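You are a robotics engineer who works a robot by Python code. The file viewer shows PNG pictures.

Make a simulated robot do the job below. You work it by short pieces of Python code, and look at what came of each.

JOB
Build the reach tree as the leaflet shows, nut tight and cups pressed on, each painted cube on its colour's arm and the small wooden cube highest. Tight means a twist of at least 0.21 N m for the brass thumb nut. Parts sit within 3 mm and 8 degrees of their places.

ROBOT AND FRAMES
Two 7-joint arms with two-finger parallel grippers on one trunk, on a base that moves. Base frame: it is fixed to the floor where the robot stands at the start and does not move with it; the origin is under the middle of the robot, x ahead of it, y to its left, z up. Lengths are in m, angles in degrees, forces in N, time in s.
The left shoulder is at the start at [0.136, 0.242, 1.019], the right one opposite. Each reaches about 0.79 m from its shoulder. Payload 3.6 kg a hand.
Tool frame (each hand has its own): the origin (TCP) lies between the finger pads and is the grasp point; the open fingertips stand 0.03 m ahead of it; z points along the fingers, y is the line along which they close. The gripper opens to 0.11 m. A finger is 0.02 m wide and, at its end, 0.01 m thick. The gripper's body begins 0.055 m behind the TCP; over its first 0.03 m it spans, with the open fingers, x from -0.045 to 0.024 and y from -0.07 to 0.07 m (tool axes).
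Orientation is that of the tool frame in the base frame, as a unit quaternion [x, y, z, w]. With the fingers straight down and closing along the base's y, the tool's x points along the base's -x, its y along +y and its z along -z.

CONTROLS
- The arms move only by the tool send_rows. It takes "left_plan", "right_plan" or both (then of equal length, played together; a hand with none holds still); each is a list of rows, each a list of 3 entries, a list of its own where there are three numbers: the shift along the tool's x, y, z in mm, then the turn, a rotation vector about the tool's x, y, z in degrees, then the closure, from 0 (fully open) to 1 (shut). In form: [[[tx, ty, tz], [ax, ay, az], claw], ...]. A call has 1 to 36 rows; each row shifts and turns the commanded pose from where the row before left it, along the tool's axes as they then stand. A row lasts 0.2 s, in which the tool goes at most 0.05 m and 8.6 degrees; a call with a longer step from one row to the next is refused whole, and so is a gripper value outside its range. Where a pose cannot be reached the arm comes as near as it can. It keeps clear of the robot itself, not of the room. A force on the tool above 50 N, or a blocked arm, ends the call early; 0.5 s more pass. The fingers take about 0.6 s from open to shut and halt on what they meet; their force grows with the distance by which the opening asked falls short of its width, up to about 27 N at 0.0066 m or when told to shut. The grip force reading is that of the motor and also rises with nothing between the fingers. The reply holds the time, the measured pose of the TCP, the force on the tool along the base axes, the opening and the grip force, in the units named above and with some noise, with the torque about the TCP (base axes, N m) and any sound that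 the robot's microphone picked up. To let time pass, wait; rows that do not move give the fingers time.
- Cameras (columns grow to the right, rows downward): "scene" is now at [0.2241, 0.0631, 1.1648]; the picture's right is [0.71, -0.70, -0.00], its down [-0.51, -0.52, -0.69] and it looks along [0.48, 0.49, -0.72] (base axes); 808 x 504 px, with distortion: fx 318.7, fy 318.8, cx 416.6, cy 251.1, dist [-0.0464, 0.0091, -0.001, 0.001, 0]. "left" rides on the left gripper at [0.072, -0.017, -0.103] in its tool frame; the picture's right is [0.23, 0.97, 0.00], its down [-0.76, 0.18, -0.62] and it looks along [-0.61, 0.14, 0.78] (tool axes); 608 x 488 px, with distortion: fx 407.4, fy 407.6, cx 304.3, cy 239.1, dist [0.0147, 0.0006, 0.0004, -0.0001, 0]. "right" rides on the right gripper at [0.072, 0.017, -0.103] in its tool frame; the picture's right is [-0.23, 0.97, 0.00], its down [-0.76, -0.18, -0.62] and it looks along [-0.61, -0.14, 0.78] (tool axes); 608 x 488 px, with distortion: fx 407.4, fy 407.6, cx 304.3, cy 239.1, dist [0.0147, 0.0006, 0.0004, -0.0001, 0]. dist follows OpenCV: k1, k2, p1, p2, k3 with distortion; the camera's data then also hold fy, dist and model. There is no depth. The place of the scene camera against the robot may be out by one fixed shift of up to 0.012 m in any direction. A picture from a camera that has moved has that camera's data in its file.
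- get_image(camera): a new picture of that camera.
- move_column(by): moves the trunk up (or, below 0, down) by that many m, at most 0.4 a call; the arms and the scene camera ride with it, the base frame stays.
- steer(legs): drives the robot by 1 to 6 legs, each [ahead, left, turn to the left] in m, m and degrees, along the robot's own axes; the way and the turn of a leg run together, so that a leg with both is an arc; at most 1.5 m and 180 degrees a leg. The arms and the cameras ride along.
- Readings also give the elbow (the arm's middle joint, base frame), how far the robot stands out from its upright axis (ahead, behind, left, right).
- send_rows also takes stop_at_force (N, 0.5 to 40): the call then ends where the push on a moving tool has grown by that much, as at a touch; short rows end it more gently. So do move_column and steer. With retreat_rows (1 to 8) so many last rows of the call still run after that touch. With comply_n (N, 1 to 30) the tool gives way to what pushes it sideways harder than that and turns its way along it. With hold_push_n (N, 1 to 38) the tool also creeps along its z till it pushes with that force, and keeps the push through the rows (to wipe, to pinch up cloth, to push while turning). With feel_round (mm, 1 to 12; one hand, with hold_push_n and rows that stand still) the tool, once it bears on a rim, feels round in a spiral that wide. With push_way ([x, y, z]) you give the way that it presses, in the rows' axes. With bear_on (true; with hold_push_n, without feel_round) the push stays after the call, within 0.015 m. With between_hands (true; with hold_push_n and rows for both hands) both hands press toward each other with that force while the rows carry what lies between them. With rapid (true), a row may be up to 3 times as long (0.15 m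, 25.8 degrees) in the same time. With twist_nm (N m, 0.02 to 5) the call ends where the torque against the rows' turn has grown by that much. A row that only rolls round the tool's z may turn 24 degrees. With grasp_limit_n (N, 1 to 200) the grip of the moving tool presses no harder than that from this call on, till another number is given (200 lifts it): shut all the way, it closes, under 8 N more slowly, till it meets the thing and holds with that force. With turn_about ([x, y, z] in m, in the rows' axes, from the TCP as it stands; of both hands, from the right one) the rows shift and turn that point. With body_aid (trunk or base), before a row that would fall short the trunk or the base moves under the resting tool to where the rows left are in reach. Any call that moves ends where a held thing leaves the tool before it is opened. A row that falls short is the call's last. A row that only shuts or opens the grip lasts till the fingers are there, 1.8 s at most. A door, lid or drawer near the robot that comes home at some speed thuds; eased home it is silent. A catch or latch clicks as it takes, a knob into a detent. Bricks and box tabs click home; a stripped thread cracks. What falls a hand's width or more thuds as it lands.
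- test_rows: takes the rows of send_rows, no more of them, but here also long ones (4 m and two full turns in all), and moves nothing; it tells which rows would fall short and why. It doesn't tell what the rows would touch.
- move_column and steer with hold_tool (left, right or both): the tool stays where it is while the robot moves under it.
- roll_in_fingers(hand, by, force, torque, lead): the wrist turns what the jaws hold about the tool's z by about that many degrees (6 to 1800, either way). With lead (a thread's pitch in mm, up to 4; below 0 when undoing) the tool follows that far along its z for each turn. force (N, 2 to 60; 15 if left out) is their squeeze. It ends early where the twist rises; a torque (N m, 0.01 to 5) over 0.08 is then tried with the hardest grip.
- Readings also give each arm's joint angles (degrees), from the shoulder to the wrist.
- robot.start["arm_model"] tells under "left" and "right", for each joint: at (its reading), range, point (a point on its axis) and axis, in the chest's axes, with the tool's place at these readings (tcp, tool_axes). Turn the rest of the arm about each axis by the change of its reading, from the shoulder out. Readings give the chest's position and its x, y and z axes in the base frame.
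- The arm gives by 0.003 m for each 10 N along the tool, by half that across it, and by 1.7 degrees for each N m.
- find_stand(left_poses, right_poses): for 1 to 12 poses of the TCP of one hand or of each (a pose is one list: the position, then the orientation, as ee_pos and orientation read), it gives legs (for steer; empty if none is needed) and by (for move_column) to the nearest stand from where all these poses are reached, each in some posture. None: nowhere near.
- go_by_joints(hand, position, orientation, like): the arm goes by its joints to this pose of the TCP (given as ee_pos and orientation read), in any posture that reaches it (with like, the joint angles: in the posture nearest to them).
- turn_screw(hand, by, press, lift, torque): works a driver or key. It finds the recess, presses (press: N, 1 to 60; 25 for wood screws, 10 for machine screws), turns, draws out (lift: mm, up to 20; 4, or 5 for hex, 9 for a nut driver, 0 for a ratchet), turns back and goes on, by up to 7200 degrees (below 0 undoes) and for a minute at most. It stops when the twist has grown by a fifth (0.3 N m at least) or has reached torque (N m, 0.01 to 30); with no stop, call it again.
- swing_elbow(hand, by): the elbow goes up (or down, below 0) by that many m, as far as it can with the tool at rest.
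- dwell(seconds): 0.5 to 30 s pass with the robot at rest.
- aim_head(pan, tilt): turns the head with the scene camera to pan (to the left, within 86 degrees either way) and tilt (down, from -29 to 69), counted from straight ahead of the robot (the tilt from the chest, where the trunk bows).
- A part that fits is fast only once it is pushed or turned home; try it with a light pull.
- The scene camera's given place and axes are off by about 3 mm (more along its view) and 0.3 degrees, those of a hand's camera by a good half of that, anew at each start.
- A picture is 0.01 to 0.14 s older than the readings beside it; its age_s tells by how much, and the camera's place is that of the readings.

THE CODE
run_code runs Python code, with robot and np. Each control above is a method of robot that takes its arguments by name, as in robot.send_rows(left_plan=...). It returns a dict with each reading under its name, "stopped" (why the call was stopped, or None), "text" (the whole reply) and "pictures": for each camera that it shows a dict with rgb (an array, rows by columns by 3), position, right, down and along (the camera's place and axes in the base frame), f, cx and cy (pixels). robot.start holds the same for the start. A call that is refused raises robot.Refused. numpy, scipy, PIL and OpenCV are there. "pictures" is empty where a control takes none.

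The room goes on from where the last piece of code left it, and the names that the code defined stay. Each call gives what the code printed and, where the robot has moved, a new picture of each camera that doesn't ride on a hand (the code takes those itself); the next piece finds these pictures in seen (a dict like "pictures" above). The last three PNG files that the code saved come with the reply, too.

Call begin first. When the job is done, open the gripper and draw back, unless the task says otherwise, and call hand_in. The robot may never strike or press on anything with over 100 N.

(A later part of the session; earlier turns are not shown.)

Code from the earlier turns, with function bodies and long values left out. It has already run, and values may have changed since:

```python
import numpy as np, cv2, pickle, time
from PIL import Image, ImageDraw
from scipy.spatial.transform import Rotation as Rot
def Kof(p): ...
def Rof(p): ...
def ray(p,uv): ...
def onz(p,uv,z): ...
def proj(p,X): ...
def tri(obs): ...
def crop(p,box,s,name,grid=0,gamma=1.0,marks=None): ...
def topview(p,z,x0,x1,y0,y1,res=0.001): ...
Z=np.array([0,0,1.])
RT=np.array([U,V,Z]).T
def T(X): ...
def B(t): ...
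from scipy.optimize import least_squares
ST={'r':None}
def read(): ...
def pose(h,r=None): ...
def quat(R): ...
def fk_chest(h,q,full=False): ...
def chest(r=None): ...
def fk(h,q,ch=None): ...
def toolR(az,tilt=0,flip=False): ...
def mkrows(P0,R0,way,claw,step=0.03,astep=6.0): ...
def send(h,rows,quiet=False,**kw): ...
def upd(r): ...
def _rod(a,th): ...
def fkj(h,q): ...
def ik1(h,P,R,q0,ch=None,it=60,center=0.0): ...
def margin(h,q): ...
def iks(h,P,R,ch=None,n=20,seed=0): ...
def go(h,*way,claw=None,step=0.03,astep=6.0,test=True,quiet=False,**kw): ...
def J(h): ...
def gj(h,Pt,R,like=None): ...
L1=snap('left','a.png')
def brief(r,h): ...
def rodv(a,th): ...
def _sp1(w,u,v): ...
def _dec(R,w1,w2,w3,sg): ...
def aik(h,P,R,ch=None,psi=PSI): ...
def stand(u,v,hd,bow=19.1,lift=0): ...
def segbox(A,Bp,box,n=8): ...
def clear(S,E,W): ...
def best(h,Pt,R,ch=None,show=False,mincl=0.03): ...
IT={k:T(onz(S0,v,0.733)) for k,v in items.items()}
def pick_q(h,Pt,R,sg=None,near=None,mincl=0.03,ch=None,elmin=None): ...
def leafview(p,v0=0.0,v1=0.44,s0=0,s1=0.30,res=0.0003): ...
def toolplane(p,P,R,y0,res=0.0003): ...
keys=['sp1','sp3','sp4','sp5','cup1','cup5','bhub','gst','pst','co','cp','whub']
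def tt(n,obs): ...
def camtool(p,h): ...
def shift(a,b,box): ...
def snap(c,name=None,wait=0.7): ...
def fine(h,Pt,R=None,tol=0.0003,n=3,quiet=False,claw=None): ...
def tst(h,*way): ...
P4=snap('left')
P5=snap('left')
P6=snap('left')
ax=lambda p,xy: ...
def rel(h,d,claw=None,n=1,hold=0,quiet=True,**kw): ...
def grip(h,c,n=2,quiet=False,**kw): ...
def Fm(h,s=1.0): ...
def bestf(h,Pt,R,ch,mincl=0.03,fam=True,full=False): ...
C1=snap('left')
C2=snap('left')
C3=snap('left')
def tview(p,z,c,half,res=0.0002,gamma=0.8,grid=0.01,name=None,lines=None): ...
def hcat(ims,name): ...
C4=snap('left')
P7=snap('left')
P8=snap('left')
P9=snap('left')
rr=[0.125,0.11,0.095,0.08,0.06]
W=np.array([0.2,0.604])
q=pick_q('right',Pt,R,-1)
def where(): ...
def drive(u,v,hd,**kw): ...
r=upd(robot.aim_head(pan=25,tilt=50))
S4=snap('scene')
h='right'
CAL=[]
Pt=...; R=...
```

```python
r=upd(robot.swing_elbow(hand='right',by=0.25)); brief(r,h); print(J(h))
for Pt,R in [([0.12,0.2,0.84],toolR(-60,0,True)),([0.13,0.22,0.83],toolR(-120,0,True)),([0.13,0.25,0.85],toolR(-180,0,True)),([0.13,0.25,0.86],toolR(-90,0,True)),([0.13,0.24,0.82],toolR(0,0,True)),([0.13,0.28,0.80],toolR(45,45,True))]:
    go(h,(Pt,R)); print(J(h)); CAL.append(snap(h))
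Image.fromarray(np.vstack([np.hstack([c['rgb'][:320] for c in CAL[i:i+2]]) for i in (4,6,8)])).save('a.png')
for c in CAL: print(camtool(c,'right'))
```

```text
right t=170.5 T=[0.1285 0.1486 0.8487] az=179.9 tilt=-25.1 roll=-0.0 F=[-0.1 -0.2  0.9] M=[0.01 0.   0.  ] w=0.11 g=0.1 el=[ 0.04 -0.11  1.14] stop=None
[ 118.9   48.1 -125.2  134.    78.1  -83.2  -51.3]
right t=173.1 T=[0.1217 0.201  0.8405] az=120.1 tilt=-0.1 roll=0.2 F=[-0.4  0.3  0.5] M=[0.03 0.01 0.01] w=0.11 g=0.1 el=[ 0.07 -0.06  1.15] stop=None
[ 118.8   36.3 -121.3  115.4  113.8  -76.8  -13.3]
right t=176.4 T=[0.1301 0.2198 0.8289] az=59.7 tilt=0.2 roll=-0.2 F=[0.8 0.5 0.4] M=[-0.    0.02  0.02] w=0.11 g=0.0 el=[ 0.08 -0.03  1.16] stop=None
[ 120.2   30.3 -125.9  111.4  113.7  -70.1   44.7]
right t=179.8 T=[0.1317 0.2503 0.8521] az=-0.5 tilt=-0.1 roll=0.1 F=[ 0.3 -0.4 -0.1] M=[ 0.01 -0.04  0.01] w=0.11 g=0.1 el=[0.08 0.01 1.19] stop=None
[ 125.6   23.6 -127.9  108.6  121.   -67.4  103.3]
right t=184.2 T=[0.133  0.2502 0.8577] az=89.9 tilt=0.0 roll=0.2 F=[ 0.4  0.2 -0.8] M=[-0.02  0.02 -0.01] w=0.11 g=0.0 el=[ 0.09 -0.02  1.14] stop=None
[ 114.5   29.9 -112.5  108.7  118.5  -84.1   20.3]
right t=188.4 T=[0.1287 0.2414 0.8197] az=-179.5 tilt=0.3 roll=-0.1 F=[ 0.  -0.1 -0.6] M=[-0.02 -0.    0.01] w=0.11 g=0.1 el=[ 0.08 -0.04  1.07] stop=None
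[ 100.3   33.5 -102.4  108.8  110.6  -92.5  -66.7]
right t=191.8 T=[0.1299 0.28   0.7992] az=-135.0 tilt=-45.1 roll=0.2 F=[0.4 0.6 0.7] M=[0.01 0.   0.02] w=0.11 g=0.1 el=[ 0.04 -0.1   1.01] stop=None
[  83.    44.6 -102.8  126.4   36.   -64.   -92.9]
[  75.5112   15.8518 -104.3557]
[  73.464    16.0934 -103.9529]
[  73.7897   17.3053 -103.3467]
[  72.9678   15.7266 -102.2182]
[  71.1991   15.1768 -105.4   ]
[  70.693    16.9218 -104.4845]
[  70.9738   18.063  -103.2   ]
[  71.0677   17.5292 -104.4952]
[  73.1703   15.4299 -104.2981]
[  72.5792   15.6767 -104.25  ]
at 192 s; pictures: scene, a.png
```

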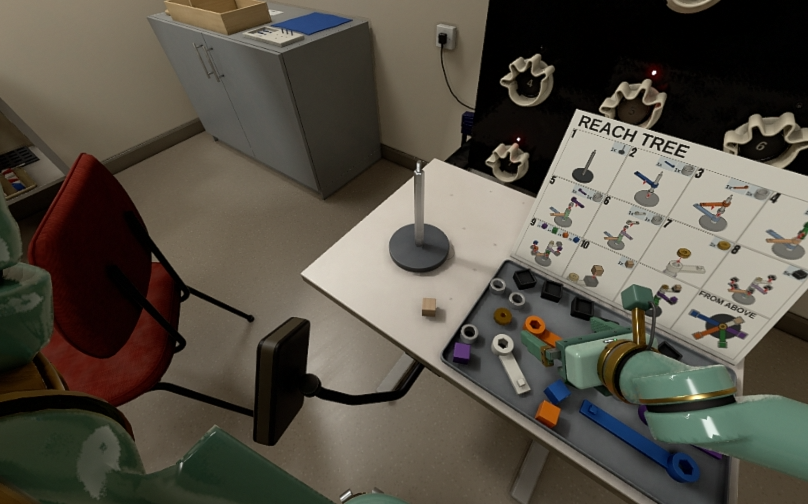

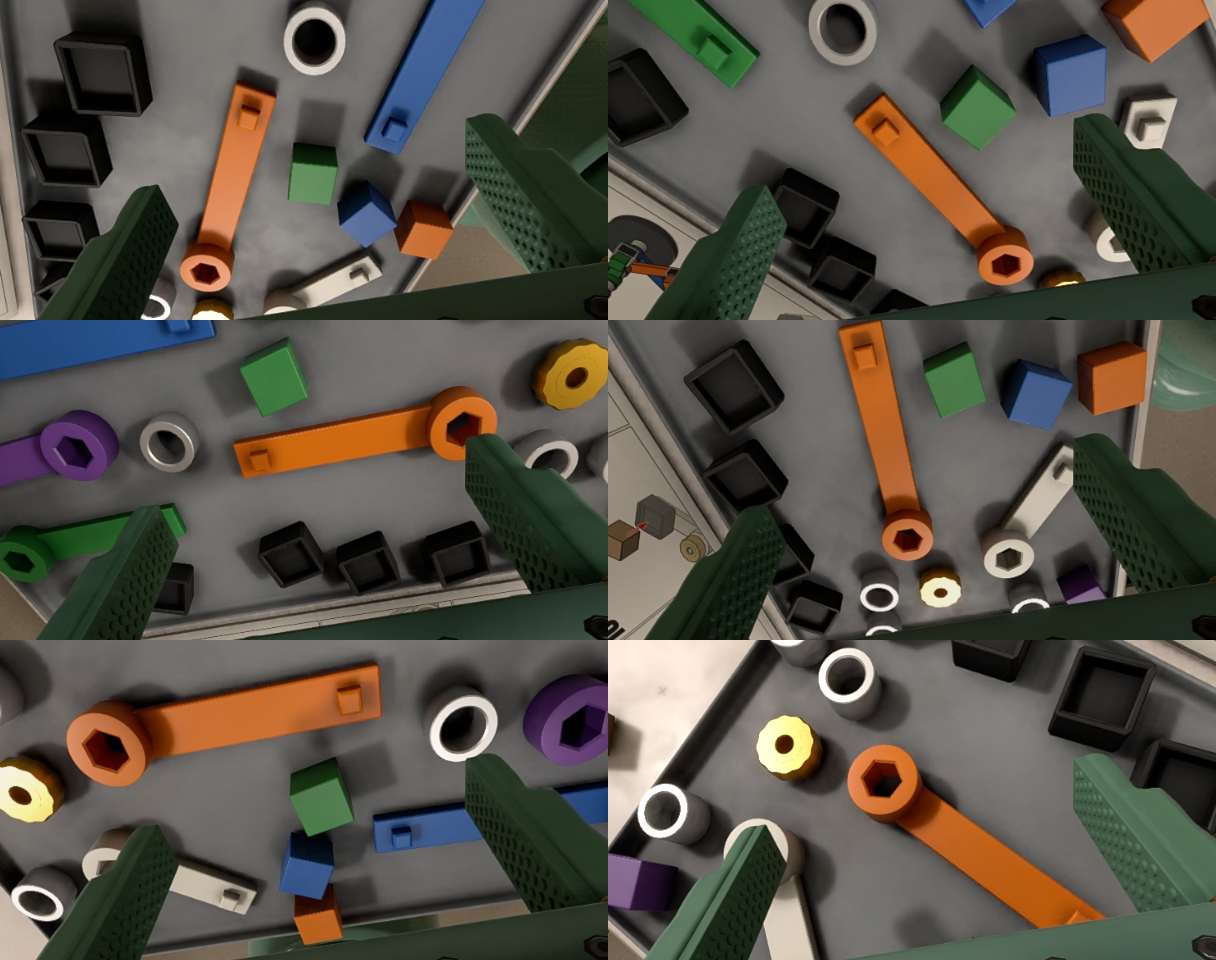

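```python
lib5 = r'''
from scipy.ndimage import map_coordinates, gaussian_filter
def circ(r,z=0,n=48,a0=0,a1=360):
    a=np.radians(np.linspace(a0,a1,n,endpoint=False)); return np.c_[r*np.cos(a),r*np.sin(a),np.full(n,z)],np.c_[-np.sin(a),np.cos(a),np.zeros(n)]
def poly(k,af,z=0,n=6,c=(0,0),sides=None,ext=0.7):
    P=[];Tn=[]; hl=af/2*np.tan(np.pi/k)
    for i in (sides or range(k)):
        a=2*np.pi*i/k; nn=np.array([np.cos(a),np.sin(a),0]); t=np.array([-np.sin(a),np.cos(a),0])
        for s in np.linspace(-ext,ext,n): P.append(nn*af/2+t*s*hl+[c[0],c[1],z]); Tn.append(t)
    return np.array(P),np.array(Tn)
def seg(a,b,n=10):
    a=np.array(a,float); b=np.array(b,float); return a+np.linspace(0,1,n)[:,None]*(b-a),np.tile((b-a)/np.linalg.norm(b-a),(n,1))
def cat(*ms): return np.vstack([m[0] for m in ms]),np.vstack([m[1] for m in ms])
def place(m,x):
    """x = u,v,z,yaw(deg)[,scale[,tiltx,tilty]] in table frame"""
    R=_rod(Z,np.radians(x[3])); s=x[4] if len(x)>4 else 1
    if len(x)>5: R=Rot.from_rotvec(np.radians([x[5],x[6],0])).as_matrix()@R
    return (m[0]*[s,s,1])@R.T+x[:3],m[1]@R.T
def _img(p):
    if 'sm' not in p: p['sm']=[gaussian_filter(np.sqrt(p['rgb'][...,k].astype(np.float32)+8)*16,0.7) for k in range(3)]
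    return p['sm']
def occluded(p,X):
    """hidden by own gripper (hand cams)"""
    if p.get('cam') not in ('left','right'): return np.zeros(len(X),bool)
    Rc=Rof(p); sg=1 if p['cam']=='right' else -1
    Rm=np.array([[-0.2267*sg,0.974,0],[-0.7617,-0.1772*sg,-0.6232],[-0.607,-0.1412*sg,0.782]]).T
    o=np.array([0.072,0.017*sg,-0.103]); d=((X-p['position'])@Rc)@Rm.T; w=p['r'][p['cam']+'_gripper_width']/2
    def hit(lo,hi):
        t0=(np.array(lo)-o)/d; t1=(np.array(hi)-o)/d; a=np.minimum(t0,t1).max(1); b=np.maximum(t0,t1).min(1); return (a<b)&(a<0.97)
    m=0.001
    H=hit([-0.05,-0.08,-0.1],[0.026,0.08,-0.054])
    for s in (1,-1):
        H|=hit([-0.01-m,min(s*(w-m),s*(w+0.012)),-0.06],[0.01+m,max(s*(w-m),s*(w+0.012)),0.031])
        H|=hit([-0.011-m,min(s*(w-m),s*(w+0.016)),-0.06],[0.011+m,max(s*(w-m),s*(w+0.016)),0.008])
    return H
def edges(p,Xt,Tt,rad,thr=2.0,mask=None):
    X=B(Xt); uv=proj(p,X); t=proj(p,B(Xt+Tt*1e-4))-uv; t/=np.linalg.norm(t,axis=1)[:,None]; n=np.c_[-t[:,1],t[:,0]]
    s=np.arange(-rad-0.5,rad+0.51,0.25); g=0
    for im in _img(p):
        v=0
        for k in (-1,0,1):
            q=uv[:,None]+s[None,:,None]*n[:,None]+k*t[:,None]; v=v+map_coordinates(im,[q[...,1],q[...,0]],order=3,prefilter=False,mode='nearest')/3
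        g=g+(np.gradient(v,axis=1)*4)**2
    g=np.sqrt(g/3); pk=np.zeros_like(g,bool); pk[:,1:-1]=(g[:,1:-1]>=g[:,:-2])&(g[:,1:-1]>g[:,2:])
    sc=np.where(pk,g**0.7*np.exp(-0.5*(s/(0.8*rad))**2),0); i=np.clip(sc.argmax(1),1,len(s)-2); k=np.arange(len(i))
    a,b,c=g[k,i-1],g[k,i],g[k,i+1]; off=s[i]+0.25*np.clip(0.5*(a-c)/(a-2*b+c-1e-9),-1,1)
    Hh,Ww=p['rgb'].shape[:2]
    ok=(sc.max(1)>0)&(b>thr)&(uv[:,0]>3)&(uv[:,1]>3)&(uv[:,0]<Ww-4)&(uv[:,1]<Hh-4)&~occluded(p,X)
    if mask is not None: ok&=mask(p,uv)
    return uv+off[:,None]*n,n,ok
def efit(ps,m,x0,free=(0,1,3),rads=(6,4,2.5,2),thr=2.0,mask=None,fn=None):
    if isinstance(ps,dict): ps=[ps]
    x=np.array(x0,float); free=list(free); fn=fn or (lambda x:place(m,x))
    sc=np.array(([1e-3,1e-3,1e-3,2,0.05,2,2]+[1e-3]*10)[:len(x)])[free]
    for rad in rads:
        Xt,Tt=fn(x); E=[edges(p,Xt,Tt,rad,thr,mask) for p in ps]
        N=sum(e[2].sum() for e in E)
        if N<6: return x,9,0
        def res(y):
            xx=x.copy(); xx[free]+=y*sc; X=B(fn(xx)[0])
            return np.concatenate([((proj(p,X)-e[0])*e[1]).sum(1)[e[2]] for p,e in zip(ps,E)]+[0.02*y])
        o=least_squares(res,np.zeros(len(free)),loss='soft_l1' if rad>3 else 'cauchy',f_scale=0.5); x[free]+=o.x*sc
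    r=o.fun[:-len(free)]
    return x,float(np.median(np.abs(r))*1.48),float((np.abs(r)<1).sum()/len(Xt)/len(ps))
def show(p,pts,s=5,half=50,name=None,gamma=0.7,grid=20):
    uv=proj(p,B(pts)); c=(uv.min(0)+uv.max(0))/2
    return crop(p,(c[0]-half,c[1]-half,c[0]+half,c[1]+half),s,name,grid=grid,gamma=gamma,marks=uv)
'''
open('lib5.py','w').write(lib5); exec(lib5)
HUB=cat(poly(6,0.0168),circ(0.017)); HEX=poly(6,0.0168); RING=cat(circ(0.0096),circ(0.014)); CUBE=poly(4,0.024,n=8)
def c2f(p,m,x0,free,span=0.004,yaws=(0,)):
    bestr=None
    for du in (-span,0,span):
        for dv in (-span,0,span):
            for dy in yaws:
                x=np.array(x0,float); x[0]+=du; x[1]+=dv; x[3]+=dy
                r=efit(p,m,x,free,rads=(5,3,2))
                if bestr is None or r[2]>bestr[2]: bestr=r
    return bestr
FE={'ohub':(HUB,[0.154,0.3275,0.742,-88],(0,1,3)),'whub':(HUB,[0.091,0.359,0.742,231],(0,1,3)),'phub':(HUB,[0.121,0.123,0.742,-86],(0,1,3)),'sp4':(RING,[0.131,0.172,0.742,0],(0,1)),'sp2':(RING,[0.187,0.376,0.742,0],(0,1))}
OBS=[]
for k,(m,x0,fr) in FE.items():
    for i,p in enumerate(CAL):
        uv=proj(p,B(x0[:3]))
        if not(15<uv[0]<595 and 15<uv[1]<300) or occluded(p,B([x0[:3]]))[0]: continue
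        x,e,f=c2f(p,m,x0,fr,0.003); print(k,i,x,round(e,2),round(f,2))
        if f>0.55: OBS.append((k,i,proj(p,B(x[:3]))))
```

```text
ohub 0 [  0.1544   0.3288   0.742  -93.3402] 0.16 0.95
ohub 1 [  0.155    0.3275   0.742  -92.8263] 0.34 1.0
ohub 3 [  0.1525   0.3292   0.742  -95.1877] 0.4 0.9
ohub 4 [  0.1529   0.3341   0.742  -93.094 ] 0.48 1.0
ohub 5 [  0.1555   0.3347   0.742  -92.6257] 0.24 0.43
ohub 6 [  0.1577   0.3318   0.742  -91.8292] 0.3 0.68
ohub 7 [  0.1536   0.3337   0.742  -91.9862] 0.39 0.94
ohub 8 [  0.152    0.33     0.742  -89.1617] 0.45 0.88
ohub 9 [  0.1533   0.328    0.742  -91.1757] 0.24 0.99
whub 0 [  0.0905   0.3607   0.742  230.8562] 0.14 0.88
whub 1 [  0.0912   0.3591   0.742  231.113 ] 0.19 0.96
whub 7 [  0.0893   0.3657   0.742  232.6459] 0.4 0.98
phub 0 [  0.1178   0.1214   0.742  -88.0885] 0.23 0.63
phub 2 [  0.1196   0.1218   0.742  -90.7055] 0.32 1.0
phub 3 [  0.1164   0.1234   0.742  -86.4216] 0.25 1.0
phub 6 [  0.1214   0.1241   0.742  -87.1599] 0.42 1.0
phub 8 [  0.1157   0.1208   0.742  -88.4961] 0.47 0.7
sp4 0 [0.1279 0.1714 0.742  0.    ] 0.49 1.0
sp4 2 [0.1296 0.1712 0.742  0.    ] 0.31 0.99
sp4 3 [0.1263 0.1723 0.742  0.    ] 0.35 1.0
sp4 4 [0.1262 0.174  0.742  0.    ] 0.76 0.85
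sp4 5 [0.128  0.1755 0.742  0.    ] 0.21 0.78
sp4 6 [0.1304 0.1747 0.742  0.    ] 0.73 0.86
sp4 8 [0.1266 0.1716 0.742  0.    ] 0.77 0.59
sp2 7 [0.1866 0.3798 0.742  0.    ] 0.27 0.69
sp2 9 [0.1859 0.3743 0.742  0.    ] 0.51 0.94
at 192 s; pictures: none, as the robot has not moved
```

```python
RM={'right':np.array([[-0.2267,0.974,0],[-0.7617,-0.1772,-0.6232],[-0.607,-0.1412,0.782]]).T,'left':np.array([[0.2267,0.974,0],[-0.7617,0.1772,-0.6232],[-0.607,0.1412,0.782]]).T}
for k in RM:
    u_,s_,v_=np.linalg.svd(RM[k]); RM[k]=u_@v_
OM={'right':np.array([0.072,0.017,-0.103]),'left':np.array([0.072,-0.017,-0.103])}
def adj(p,c,mode='cam'):
    q=dict(p); h=p['cam']
    if mode=='cam': Rc=Rof(p); o=np.array(p['position'])
    else:
        P,R=pose(h,p['r']); Rc=R@RM[h]; o=P+R@OM[h]
    o=o+Rc@(np.array(c[:3])*1e-3); Rc=Rc@Rot.from_rotvec(np.radians(c[3:6])).as_matrix()
    q['position']=o; q['right'],q['down'],q['along']=Rc.T
    if len(c)>6: q['f']=p['f']*(1+c[6]*0.01); q['fy']=p['fy']*(1+c[6]*0.01)
    return q
ks=list(FE)
for mode in ('cam','tcp'):
    def res(y):
        ps=[adj(p,y[:6],mode) for p in CAL]; X=y[6:].reshape(-1,3)*1e-3
        return np.concatenate([proj(ps[i],B(X[ks.index(k)]))-uv for k,i,uv in OBS]+[y[:3]*0.1,y[3:6]*1])
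    o=least_squares(res,np.r_[np.zeros(6),np.array([FE[k][1][:3] for k in ks]).ravel()*1e3],loss='soft_l1')
    print(mode,o.x[:6],'rms',np.sqrt((o.fun[:-6]**2).mean())); print(o.x[6:].reshape(-1,3))
    rs=o.fun[:-6].reshape(-1,2)
    for i in range(len(CAL)): print('  ',i,[np.round(rs[j],1).tolist() for j,ob in enumerate(OBS) if ob[1]==i])
```

```text
cam [-0.9447 -2.6094  0.6568 -0.1291 -0.0879 -0.3061] rms 0.6372295519539086
[[154.0374 329.5417 743.646 ]
 [ 90.9383 360.3249 744.7004]
 [119.4342 124.4267 743.4941]
 [128.5822 173.3631 740.6994]
 [186.4465 376.6045 742.3426]]
   0 [[0.2, 2.0], [0.3, 1.7], [-0.2, 0.7], [-0.2, 1.3]]
   1 [[0.8, -0.3], [0.5, -0.4]]
   2 [[0.8, -0.4], [0.6, -0.0]]
   3 [[-1.6, -0.1], [0.2, -0.6], [0.1, -0.5]]
   4 [[0.6, -1.0], [-0.8, 0.2]]
   5 [[-0.7, 0.0]]
   6 [[0.3, -0.2], [-0.5, 0.0], [-0.6, -0.7]]
   7 [[-0.1, -0.4], [-0.1, 0.3], [0.6, -0.2]]
   8 [[-0.1, 0.3], [-0.3, 0.2], [-0.7, 0.5]]
   9 [[0.5, -0.2], [0.2, -0.3]]
tcp [-1.554  -0.0527  0.2657  0.5319 -0.0911  0.1292] rms 0.7059883031592102
[[154.4452 328.9481 741.8889]
 [ 91.421  360.9486 740.1524]
 [118.098  123.2457 742.8711]
 [127.7093 171.945  739.8426]
 [193.2135 387.1669 725.4877]]
   0 [[-1.1, -0.5], [-0.2, -1.1], [0.3, 0.1], [0.2, 0.2]]
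   1 [[-1.2, -0.0], [0.2, 0.3]]
   2 [[-0.9, -0.2], [-0.7, 0.6]]
   3 [[0.1, -0.1], [0.3, -0.3], [1.0, -0.4]]
   4 [[-1.1, 0.5], [-1.2, 0.4]]
   5 [[0.5, 0.4]]
   6 [[-0.6, -0.0], [0.1, 0.2], [-0.3, -0.3]]
   7 [[2.5, 1.0], [1.6, -0.1], [0.7, -0.3]]
   8 [[-0.1, -0.8], [-0.1, -0.1], [0.1, -0.1]]
   9 [[1.1, 0.9], [0.2, -0.4]]
at 192 s; pictures: none, as the robot has not moved
```

```python
for p in CAL+[P4,P5,P6,C1,C2,C3,C4,P7,P8,P9]:
    hh=p.get('cam','left'); P,R=pose(hh,p['r'])
    d=(p['position']-P-R@OM[hh]); rv=np.degrees(Rot.from_matrix(Rof(p)@(R@RM[hh]).T).as_rotvec())
    Pf,Rf,_=fk(hh,p['r'][hh+'_joint angles'],chest(p['r']))
    print(hh,np.round(d@RT*1000,1),np.round(d@R*1000,1),np.round(rv@RT,2),'fk-tcp',np.round((Pf-P)@RT*1000,1),np.round(np.degrees(Rot.from_matrix(Rf@R.T).as_rotvec())@RT,2))
```

```text
right [1.7 2.3 2.7] [ 3.5 -1.1 -1.4] [-0.05 -0.03 -0.11] fk-tcp [0.8 1.1 1.7] [-0.05 -0.1  -0.05]
right [-0.9  0.8  1.6] [ 1.5 -0.9 -1. ] [0.02 0.1  0.06] fk-tcp [-1.5 -0.9  0.9] [-0.04  0.07  0.19]
right [0.3 1.4 1.2] [ 1.8  0.3 -0.3] [ 0.04  0.1  -0.11] fk-tcp [-0.7 -0.8  0.5] [ 0.04  0.   -0.04]
right [ 1.2  1.3 -0.3] [ 1.  -1.3  0.8] [ 0.04  0.07 -0.07] fk-tcp [-0.6 -0.7  0.3] [0.09 0.01 0.08]
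right [1.2 1.6 2.4] [-0.8 -1.8 -2.4] [-0.18  0.04 -0.13] fk-tcp [-0.1  1.7  1.6] [-0.11  0.01 -0.04]
right [0.7 1.1 1.5] [-1.3 -0.1 -1.5] [ 0.13  0.12 -0.05] fk-tcp [-1.6  2.4  0.8] [0.11 0.02 0.03]
right [1.  1.1 0.2] [-1.   1.1 -0.2] [ 0.03  0.11 -0.13] fk-tcp [-0.7  0.5 -0.6] [ 0.12  0.14 -0.08]
right [-0.5  0.9  1.5] [-0.9  0.5 -1.5] [0.09 0.2  0.05] fk-tcp [-1.6  0.2  0.4] [0.11 0.09 0.11]
right [1.2 1.6 1.3] [ 1.2 -1.6 -1.3] [-0.15  0.15  0.06] fk-tcp [-0.8 -0.5  0. ] [-0.06 -0.04  0.1 ]
right [-1.3  0.6  1.3] [ 0.6 -1.3 -1.3] [-0.01 -0.12 -0.04] fk-tcp [-0.1 -1.9  0.7] [-0.13 -0.12 -0.11]
left [ 0.1 -0.4 -0.3] [-0.2  0.4  0.2] [-0.08 -0.   -0.04] fk-tcp [-0.1 -0.6 -0.4] [-0.11 -0.06 -0.04]
left [ 0.6 -0.5  0.2] [0.6 0.6 0. ] [-0.07 -0.    0.07] fk-tcp [-0.4  0.7 -0.3] [-0.01 -0.1   0.11]
left [1.7 0.1 0.9] [ 1.9 -0.1 -0.2] [-0.03 -0.08  0.14] fk-tcp [-0.2  0.4 -0.3] [ 0.04 -0.06  0.09]
left [ 2.1  0.8 -2.1] [ 2.1 -0.8  2.1] [-0.02  0.17 -0.08] fk-tcp [-1.   1.4  0. ] [ 0.06  0.16 -0.07]
left [0.7 0.2 1.1] [ 0.6  0.5 -1.1] [0.05 0.01 0.04] fk-tcp [-0.7  1.7  1.4] [ 0.02 -0.04  0.05]
left [ 0.2 -0.4 -0. ] [-0.   0.4  0. ] [0.07 0.04 0.05] fk-tcp [-1.   0.7 -0. ] [0.06 0.13 0.03]
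left [ 1.   0.  -0.5] [ 0.3 -0.7  0.7] [ 0.07 -0.04  0.06] fk-tcp [-1.2  0.9 -0.6] [-0.05 -0.07 -0.02]
left [ 0.6 -0.7  2.2] [ 1.3  0.8 -1.9] [0.13 0.01 0.07] fk-tcp [-1.3  0.8  1.4] [ 0.05 -0.07  0.11]
left [0.7 1.1 0.5] [ 0.8 -1.1 -0.2] [ 0.09 -0.01  0.13] fk-tcp [-1.8  2.6  1.1] [ 0.11 -0.03  0.14]
left [ 1.4  0.2 -0.3] [ 1.2 -0.2  0.8] [ 0.01 -0.01 -0.  ] fk-tcp [ 0.3 -0.   1.6] [ 0.04 -0.07 -0.08]
at 192 s; pictures: none, as the robot has not moved
```

```python
C0={'cam':np.array([-0.9447,-2.6094,0.6568,-0.1291,-0.0879,-0.3061])}
Q=[adj(p,C0['cam']) for p in CAL]
ims=[tview(Q[0],0.7435,(0.14,0.28),(0.13,0.17),0.0004,grid=0.02),tview(Q[3],0.7435,(0.14,0.15),(0.13,0.15),0.0004,grid=0.02)]
hcat(ims,'a.png')
ims=[crop(CAL[8],(50,0,420,200),4,'b.png',grid=20,gamma=0.7)]
crop(CAL[9],(0,0,340,220),4,'c.png',grid=20,gamma=0.7)
```

```text
at 192 s; pictures: a.png, b.png, c.png
```

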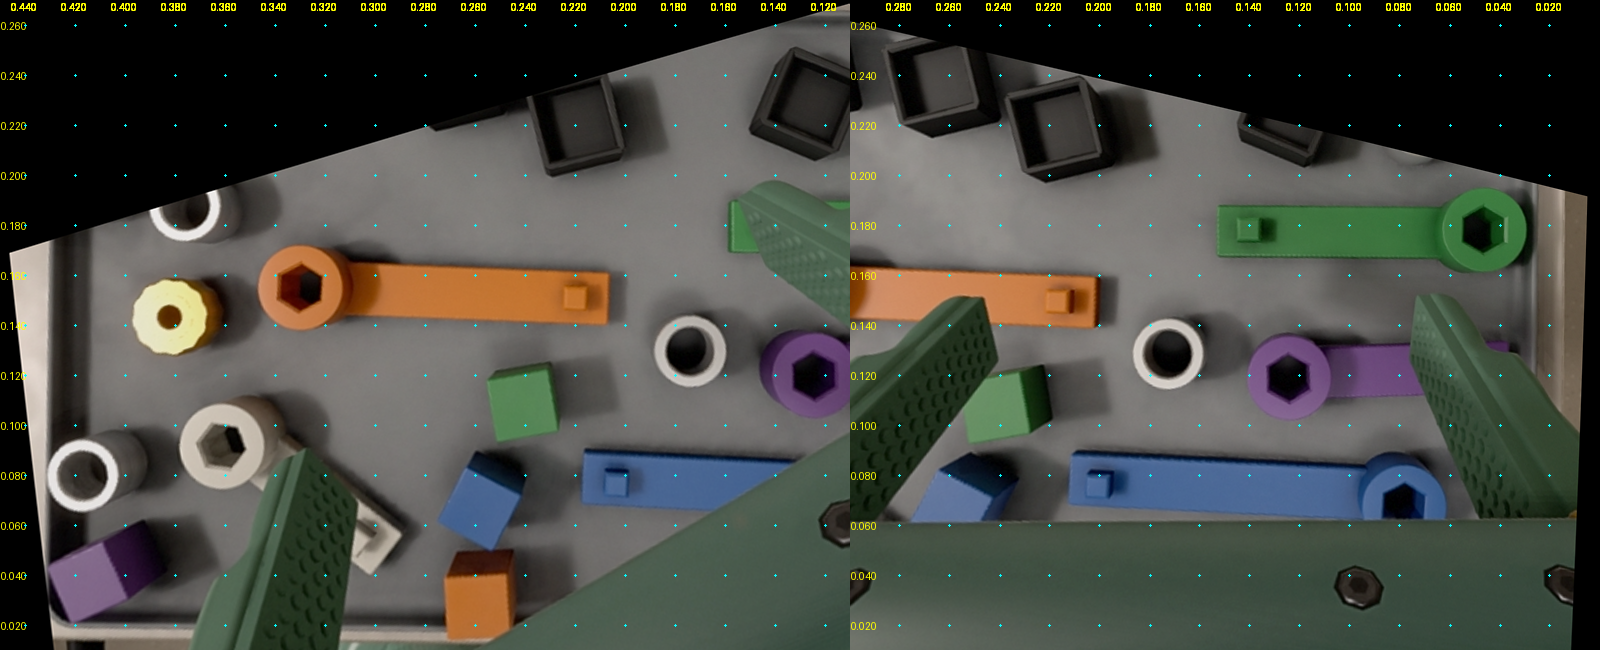

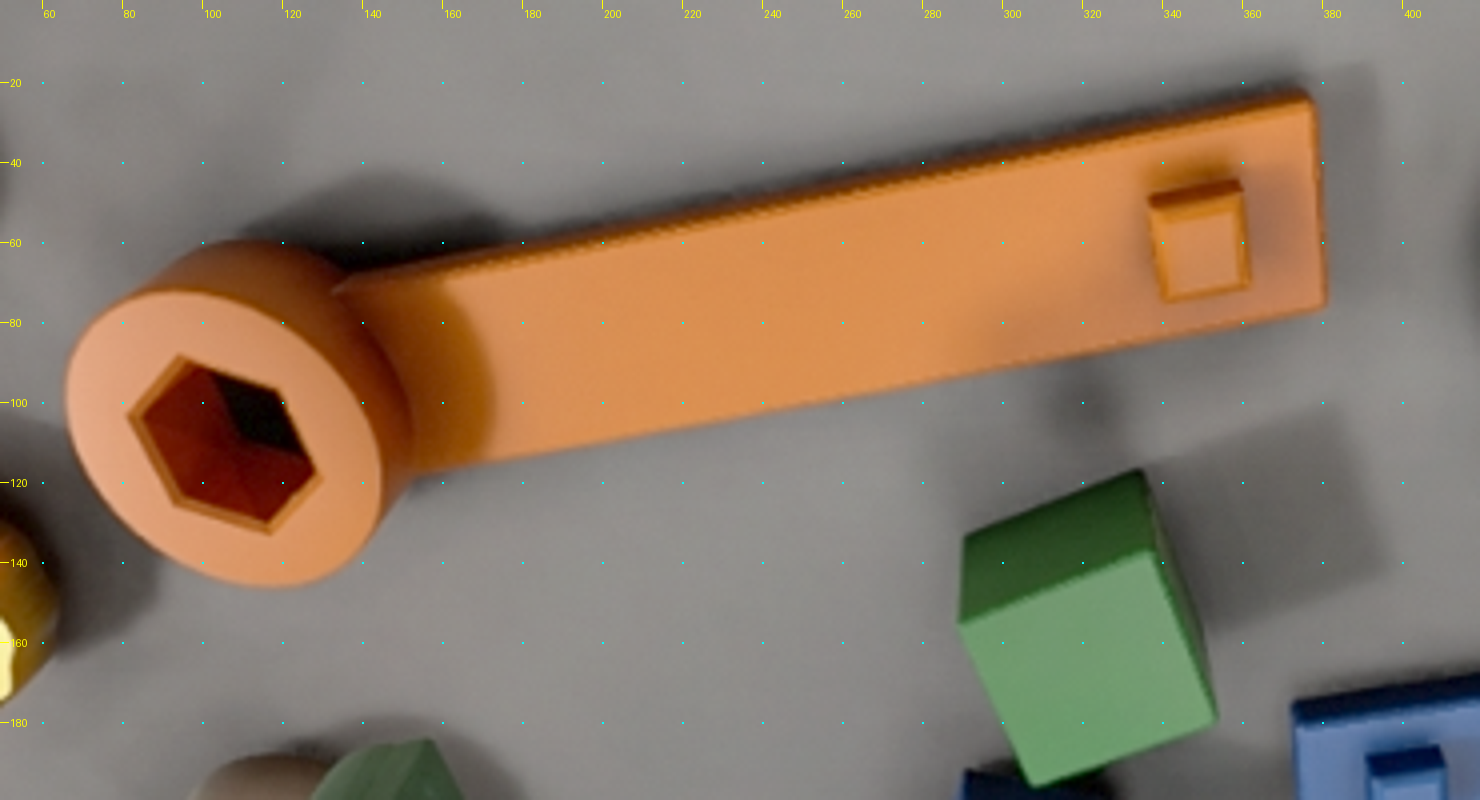

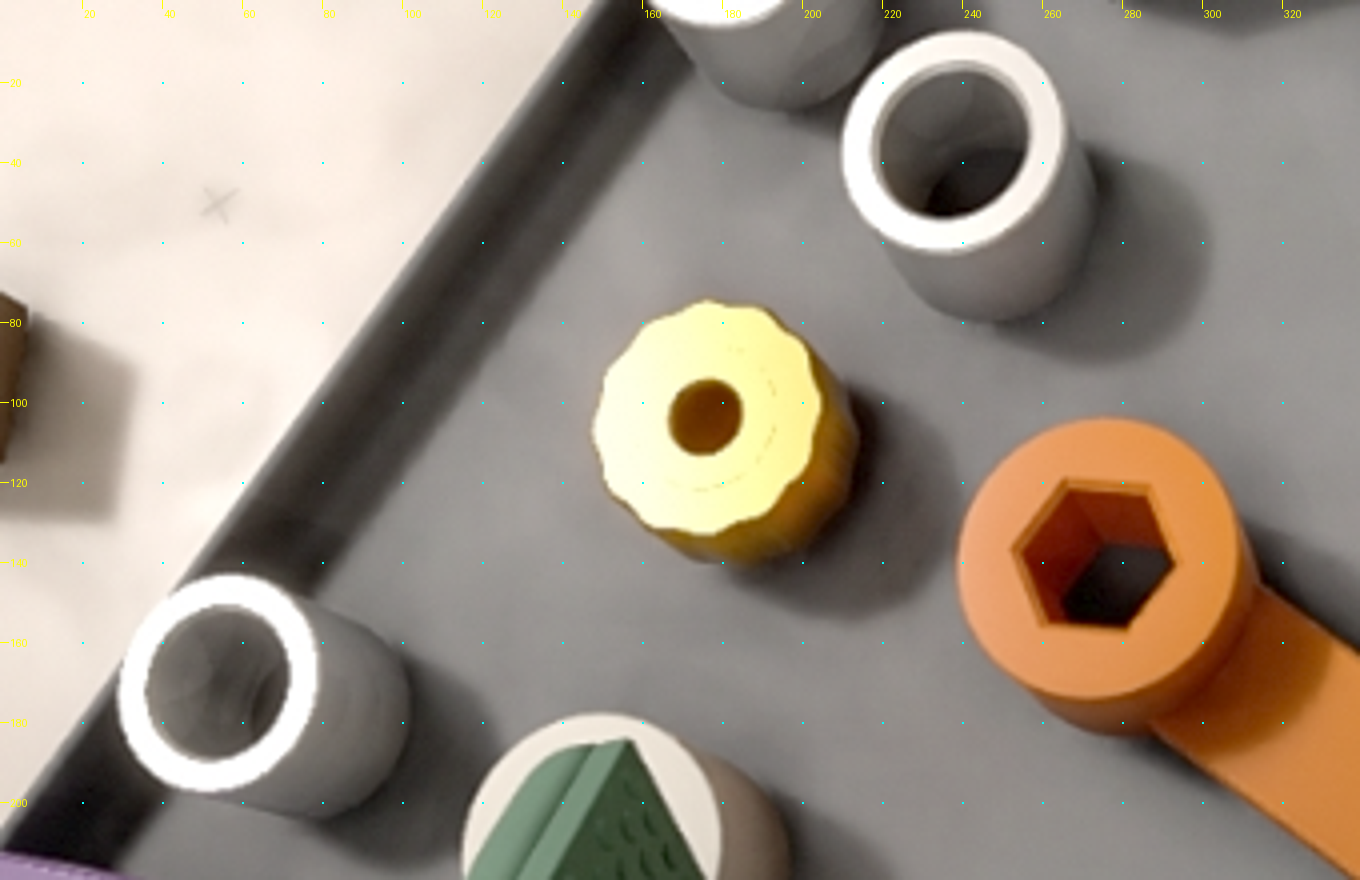

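```python
def adj2(p,c,al):
    q=dict(p); h=p['cam']; P,R=pose(h,p['r']); _img(p); q['sm']=p['sm']
    R1=R@RM[h]; o1=P+R@OM[h]; R2=Rof(p); o2=np.array(p['position'])
    o=o1+al[0]*(o2-o1); Rc=Rot.from_rotvec(al[1]*Rot.from_matrix(R2@R1.T).as_rotvec()).as_matrix()@R1
    o=o+Rc@(np.array(c[:3])*1e-3); Rc=Rc@Rot.from_rotvec(np.radians(c[3:6])).as_matrix()
    q['position']=o; q['right'],q['down'],q['along']=Rc.T
    return q
PAR=dict(zh=743.5,zb=729,zs=734,zsp=741.5,zc=748,rh=17,rsp=14,cs=25,bw=21,st=8.5,ov=13,
  ou=154.0,ov_=329.5,oa=-91.5,oL=112,pu=119.4,pv=124.4,pa=-88,pL=80,wu=91,wv=360.3,wa=231,wL=64,gu=178,gv=45.5,ga=90,gL=96,bu=69,bv=78,ba=87,bL=128,
  s4u=128.6,s4v=173.4,s2u=186.4,s2v=376.6,s3u=80,s3v=415.5,cgu=109,cgv=240,cga=8,cbu=69,cbv=257,cba=-28)
def scene_model(d):
    ms=[]
    for k,vk in (('o','ov_'),('p','pv'),('w','wv'),('g','gv'),('b','bv')):
        L=d[k+'L']*1e-3; x=np.array([d[k+'u']*1e-3,d[vk]*1e-3,0,d[k+'a']])
        ms.append(place(cat(circ(d['rh']*1e-3,d['zh']*1e-3,32),poly(4,d['st']*1e-3,d['zs']*1e-3,3,(L,0))),x))
    for k in ('s4','s2','s3'): ms.append(place(circ(d['rsp']*1e-3,d['zsp']*1e-3,32),np.array([d[k+'u']*1e-3,d[k+'v']*1e-3,0,0])))
    for k in ('cg','cb'): ms.append(place(poly(4,d['cs']*1e-3,d['zc']*1e-3,6),np.array([d[k+'u']*1e-3,d[k+'v']*1e-3,0,d[k+'a']])))
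    return cat(*ms)
names=[k for k in PAR if k not in ('zb','bw','ov')]
y=np.r_[C0['cam'],1,1,[PAR[k] for k in names]]
for rad in (5,3,2,1.5):
    Xt,Tt=scene_model(dict(zip(names,y[8:]))); E=[edges(adj2(p,y[:6],y[6:8]),Xt,Tt,rad,3.0) for p in CAL]; y0=y.copy()
    def res(y):
        X=B(scene_model(dict(zip(names,y[8:])))[0])
        return np.concatenate([((proj(adj2(p,y[:6],y[6:8]),X)-e[0])*e[1]).sum(1)[e[2]] for p,e in zip(CAL,E)]+[0.05*(y-y0)])
    o=least_squares(res,y,loss='cauchy',f_scale=0.6,max_nfev=12,diff_step=None); y=o.x
    print(rad,y[:8],np.median(np.abs(o.fun[:-len(y)]))*1.48)
D=dict(zip(names,np.round(y[8:],1))); print({k:float(v) for k,v in D.items()})
Xt,_=scene_model(D)
hcat([crop(CAL[i],(0,0,608,300),1.5,None,marks=proj(adj2(CAL[i],y[:6],y[6:8]),B(Xt))) for i in (0,7)],'a.png')
```

```text
5 [-1.0554 -1.6426  0.1185  0.0808 -0.1001 -0.2176  0.64    0.7778] 0.6053740995114332
3 [-1.113  -1.5441  0.0365  0.0917 -0.095  -0.2144  0.5987  0.7872] 0.5643624334915751
2 [-1.1549 -1.5744  0.0519  0.0854 -0.0898 -0.2142  0.5849  0.7738] 0.5225720320676799
1.5 [-1.1732 -1.6012  0.0625  0.0812 -0.0865 -0.208   0.5913  0.7722] 0.5086446648946319
{'zh': 743.7, 'zs': 733.7, 'zsp': 740.9, 'zc': 748.1, 'rh': 16.8, 'rsp': 14.3, 'cs': 24.4, 'st': 10.2, 'ou': 154.1, 'ov_': 329.1, 'oa': -92.3, 'oL': 110.6, 'pu': 118.8, 'pv': 123.8, 'pa': -86.5, 'pL': 80.0, 'wu': 90.9, 'wv': 360.3, 'wa': 230.3, 'wL': 65.1, 'gu': 177.9, 'gv': 45.5, 'ga': 89.6, 'gL': 94.6, 'bu': 66.5, 'bv': 78.0, 'ba': 86.7, 'bL': 124.3, 's4u': 128.1, 's4v': 172.6, 's2u': 187.4, 's2v': 377.4, 's3u': 80.3, 's3v': 414.5, 'cgu': 107.8, 'cgv': 240.0, 'cga': 9.9, 'cbu': 67.3, 'cbv': 257.1, 'cba': -27.5}
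at 192 s; pictures: a.png
```

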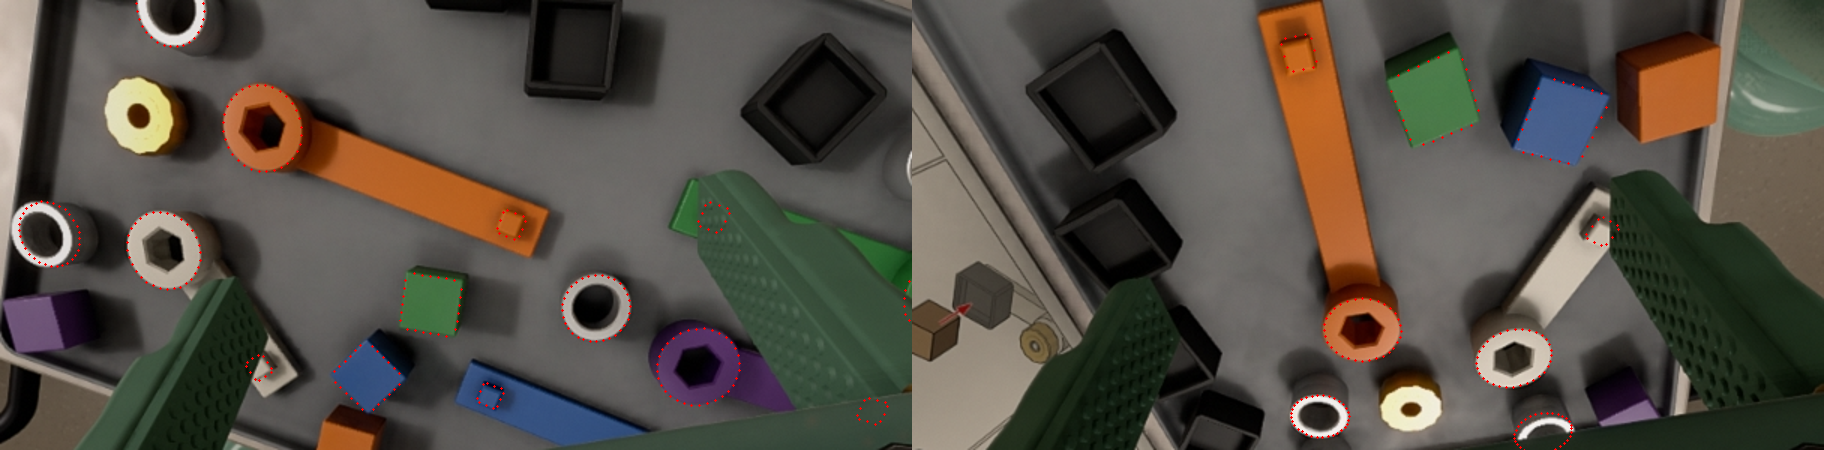

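```python
CC={'right':(y[:6].copy(),y[6:8].copy()),'left':(np.zeros(6),np.array([0.6,0.8]))}
def cal(p): return adj2(p,*CC[p['cam']]) if p.get('cam') in CC else p
def look(h,name=None,wait=0.7): return cal(snap(h,name,wait))
Q=[cal(p) for p in CAL]
RING=cat(circ(0.0103),circ(0.0141))
def vis(p,x): 
    uv=proj(p,B(x[:3])); return 15<uv[0]<595 and 15<uv[1]<300 and not occluded(p,B([x[:3]]))[0]
for k,x0 in dict(sp4=[0.128,0.1726,0.741,0],sp2=[0.187,0.377,0.742,0],sp3=[0.080,0.4165,0.742,0]).items():
    ps=[p for p in Q if vis(p,x0)]; obs=[]
    for p in ps:
        x,e,f=c2f(p,RING,x0,(0,1),0.003)
        if f>0.5: obs.append((p,proj(p,B(x[:3]))))
    if len(obs)>1: tt(k,obs)
go(h,([0.10,0.33,0.82],toolR(45,45,True))); CAL.append(snap(h))
go(h,([0.15,0.36,0.83],toolR(60,30,True))); CAL.append(snap(h))
crop(CAL[-2],(100,0,500,300),3,'a.png',grid=20,gamma=0.9); crop(CAL[-1],(100,0,500,300),3,'b.png',grid=20,gamma=0.9)
```

```text
sp4 [0.1283 0.1726 0.7419] [array([0.2, 0.8]), array([ 0.2, -0.3]), array([ 0.2, -0.8]), array([-0.9,  0.8]), array([-0.5, -0.6]), array([-0.1,  0. ])]
sp2 [0.1883 0.379  0.739 ] [array([ 0.4, -0.2]), array([ 0.3, -0.6])]
sp3 [0.079  0.4165 0.743 ] [array([-0.2,  0.7]), array([-0.1, -0.1]), array([ 0.6, -0.6])]
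right t=193.5 T=[0.1018 0.3299 0.8207] az=-135.0 tilt=-45.0 roll=0.1 F=[ 0.5 -0.8 -0.1] M=[0.03 0.01 0.04] w=0.11 g=0.2 el=[ 0.06 -0.04  1.01] stop=None
right t=195.4 T=[0.1479 0.359  0.8304] az=-120.1 tilt=-29.8 roll=-0.3 F=[ 1.1  0.4 -0.7] M=[-0.03 -0.01 -0.02] w=0.11 g=0.1 el=[ 0.09 -0.    1.07] stop=None
at 196 s; pictures: scene, a.png, b.png
```

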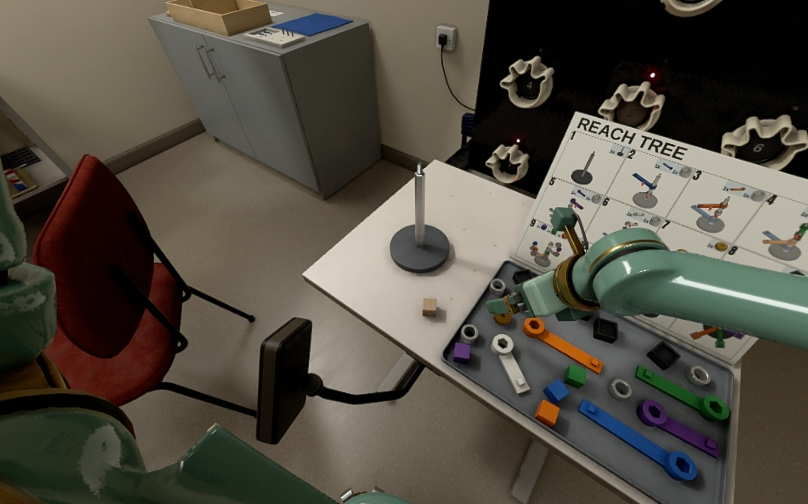

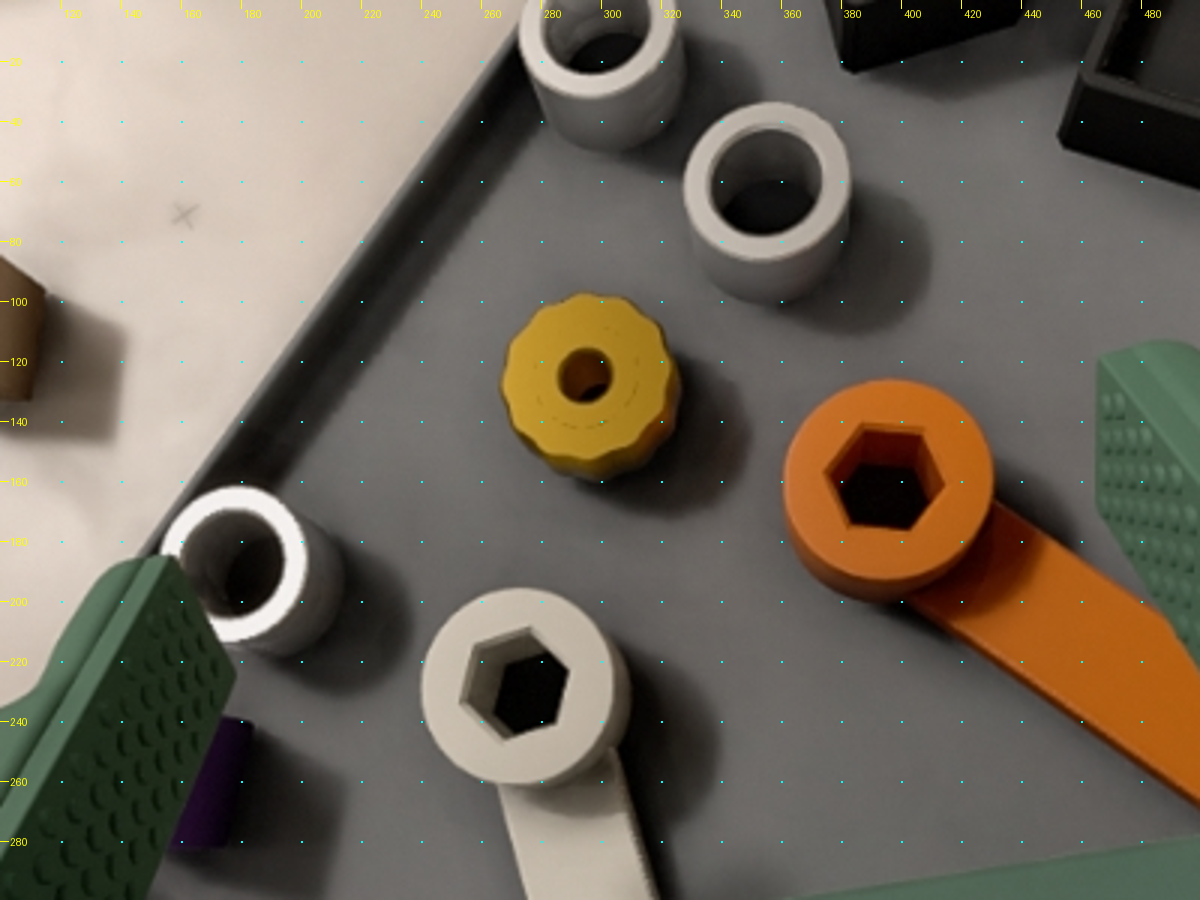

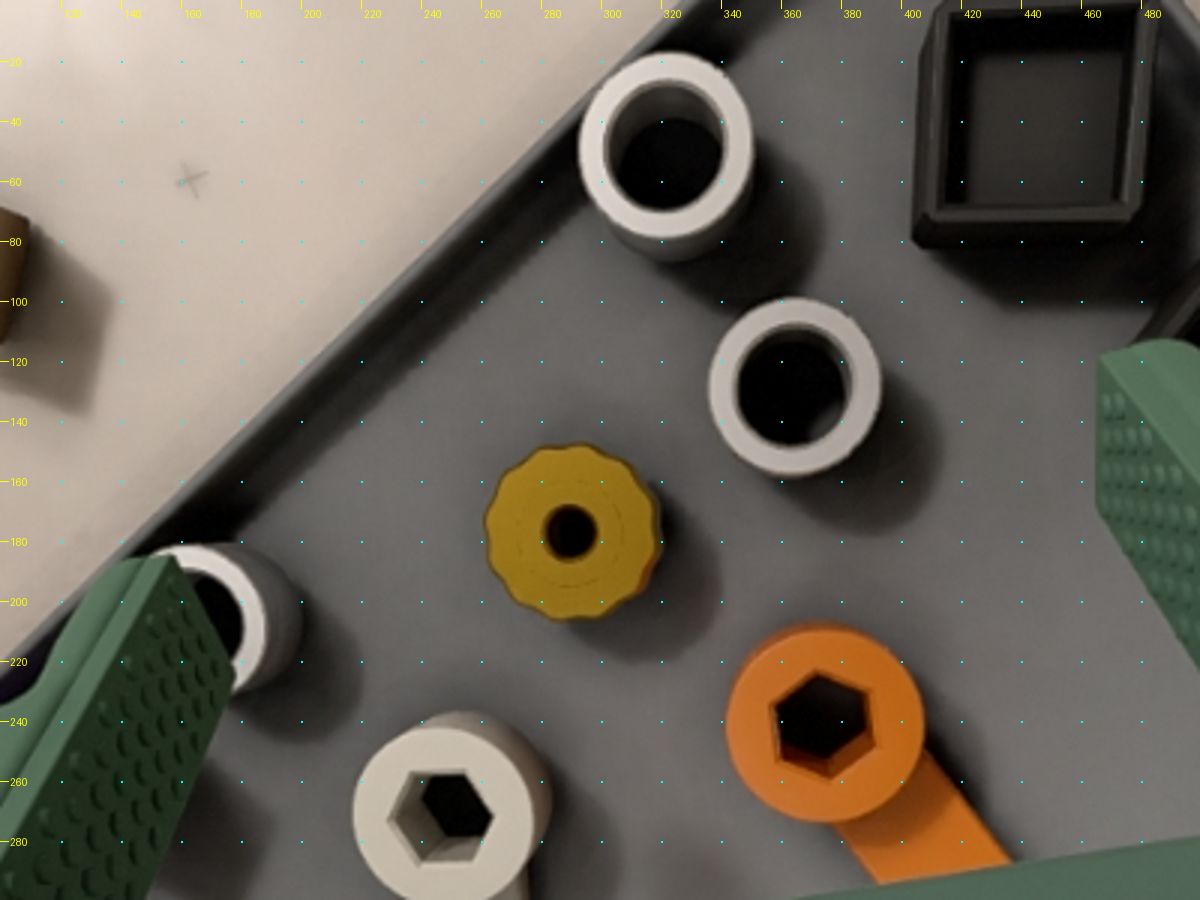

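```python
Q=[cal(p) for p in CAL]
RING=cat(circ(0.0098),circ(0.0140))
OB={}
for k,x0 in dict(sp4=[0.128,0.1726,0.741,0],sp2=[0.187,0.377,0.742,0],sp3=[0.080,0.4165,0.742,0],sp1=[0.196,0.418,0.742,0]).items():
    ps=[p for p in Q if vis(p,x0)]
    x,e,f=efit(ps,RING,x0+[1],(0,1,2,4),rads=(4,3,2)); print(k,len(ps),x,e,f); OB[k]=x
x0=[0.143,0.382,0.735,0,1]; ps=[p for p in Q if vis(p,x0)]
x,e,f=efit(ps,circ(0.0045),x0,(0,1,2,4),rads=(5,3,2)); print('nut',len(ps),x,e,f); OB['nut']=x
ims=[tview(Q[-1],0.7415,(0.19,0.385),(0.075,0.06),0.0002),tview(Q[4],0.7415,(0.225,0.24),(0.075,0.06),0.0002)]
hcat(ims,'a.png')
crop(CAL[4],(20,10,180,200),6,'b.png',grid=20,gamma=0.5)
```

```text
sp4 7 [0.1282 0.1727 0.7409 0.     1.0089] 0.7080824100158316 0.8288690476190476
sp2 4 [0.1874 0.3765 0.7422 0.     1.0155] 0.8242456127872877 0.7604166666666666
sp3 4 [0.0792 0.4168 0.7429 0.     1.0145] 0.4910034660128797 0.7786458333333334
sp1 1 [0.1964 0.42   0.7426 0.     1.0186] 0.44497062428371675 0.9479166666666666
nut 8 [0.1425 0.3839 0.7311 0.     0.8248] 0.883904802745747 0.2578125
at 196 s; pictures: a.png, b.png
```

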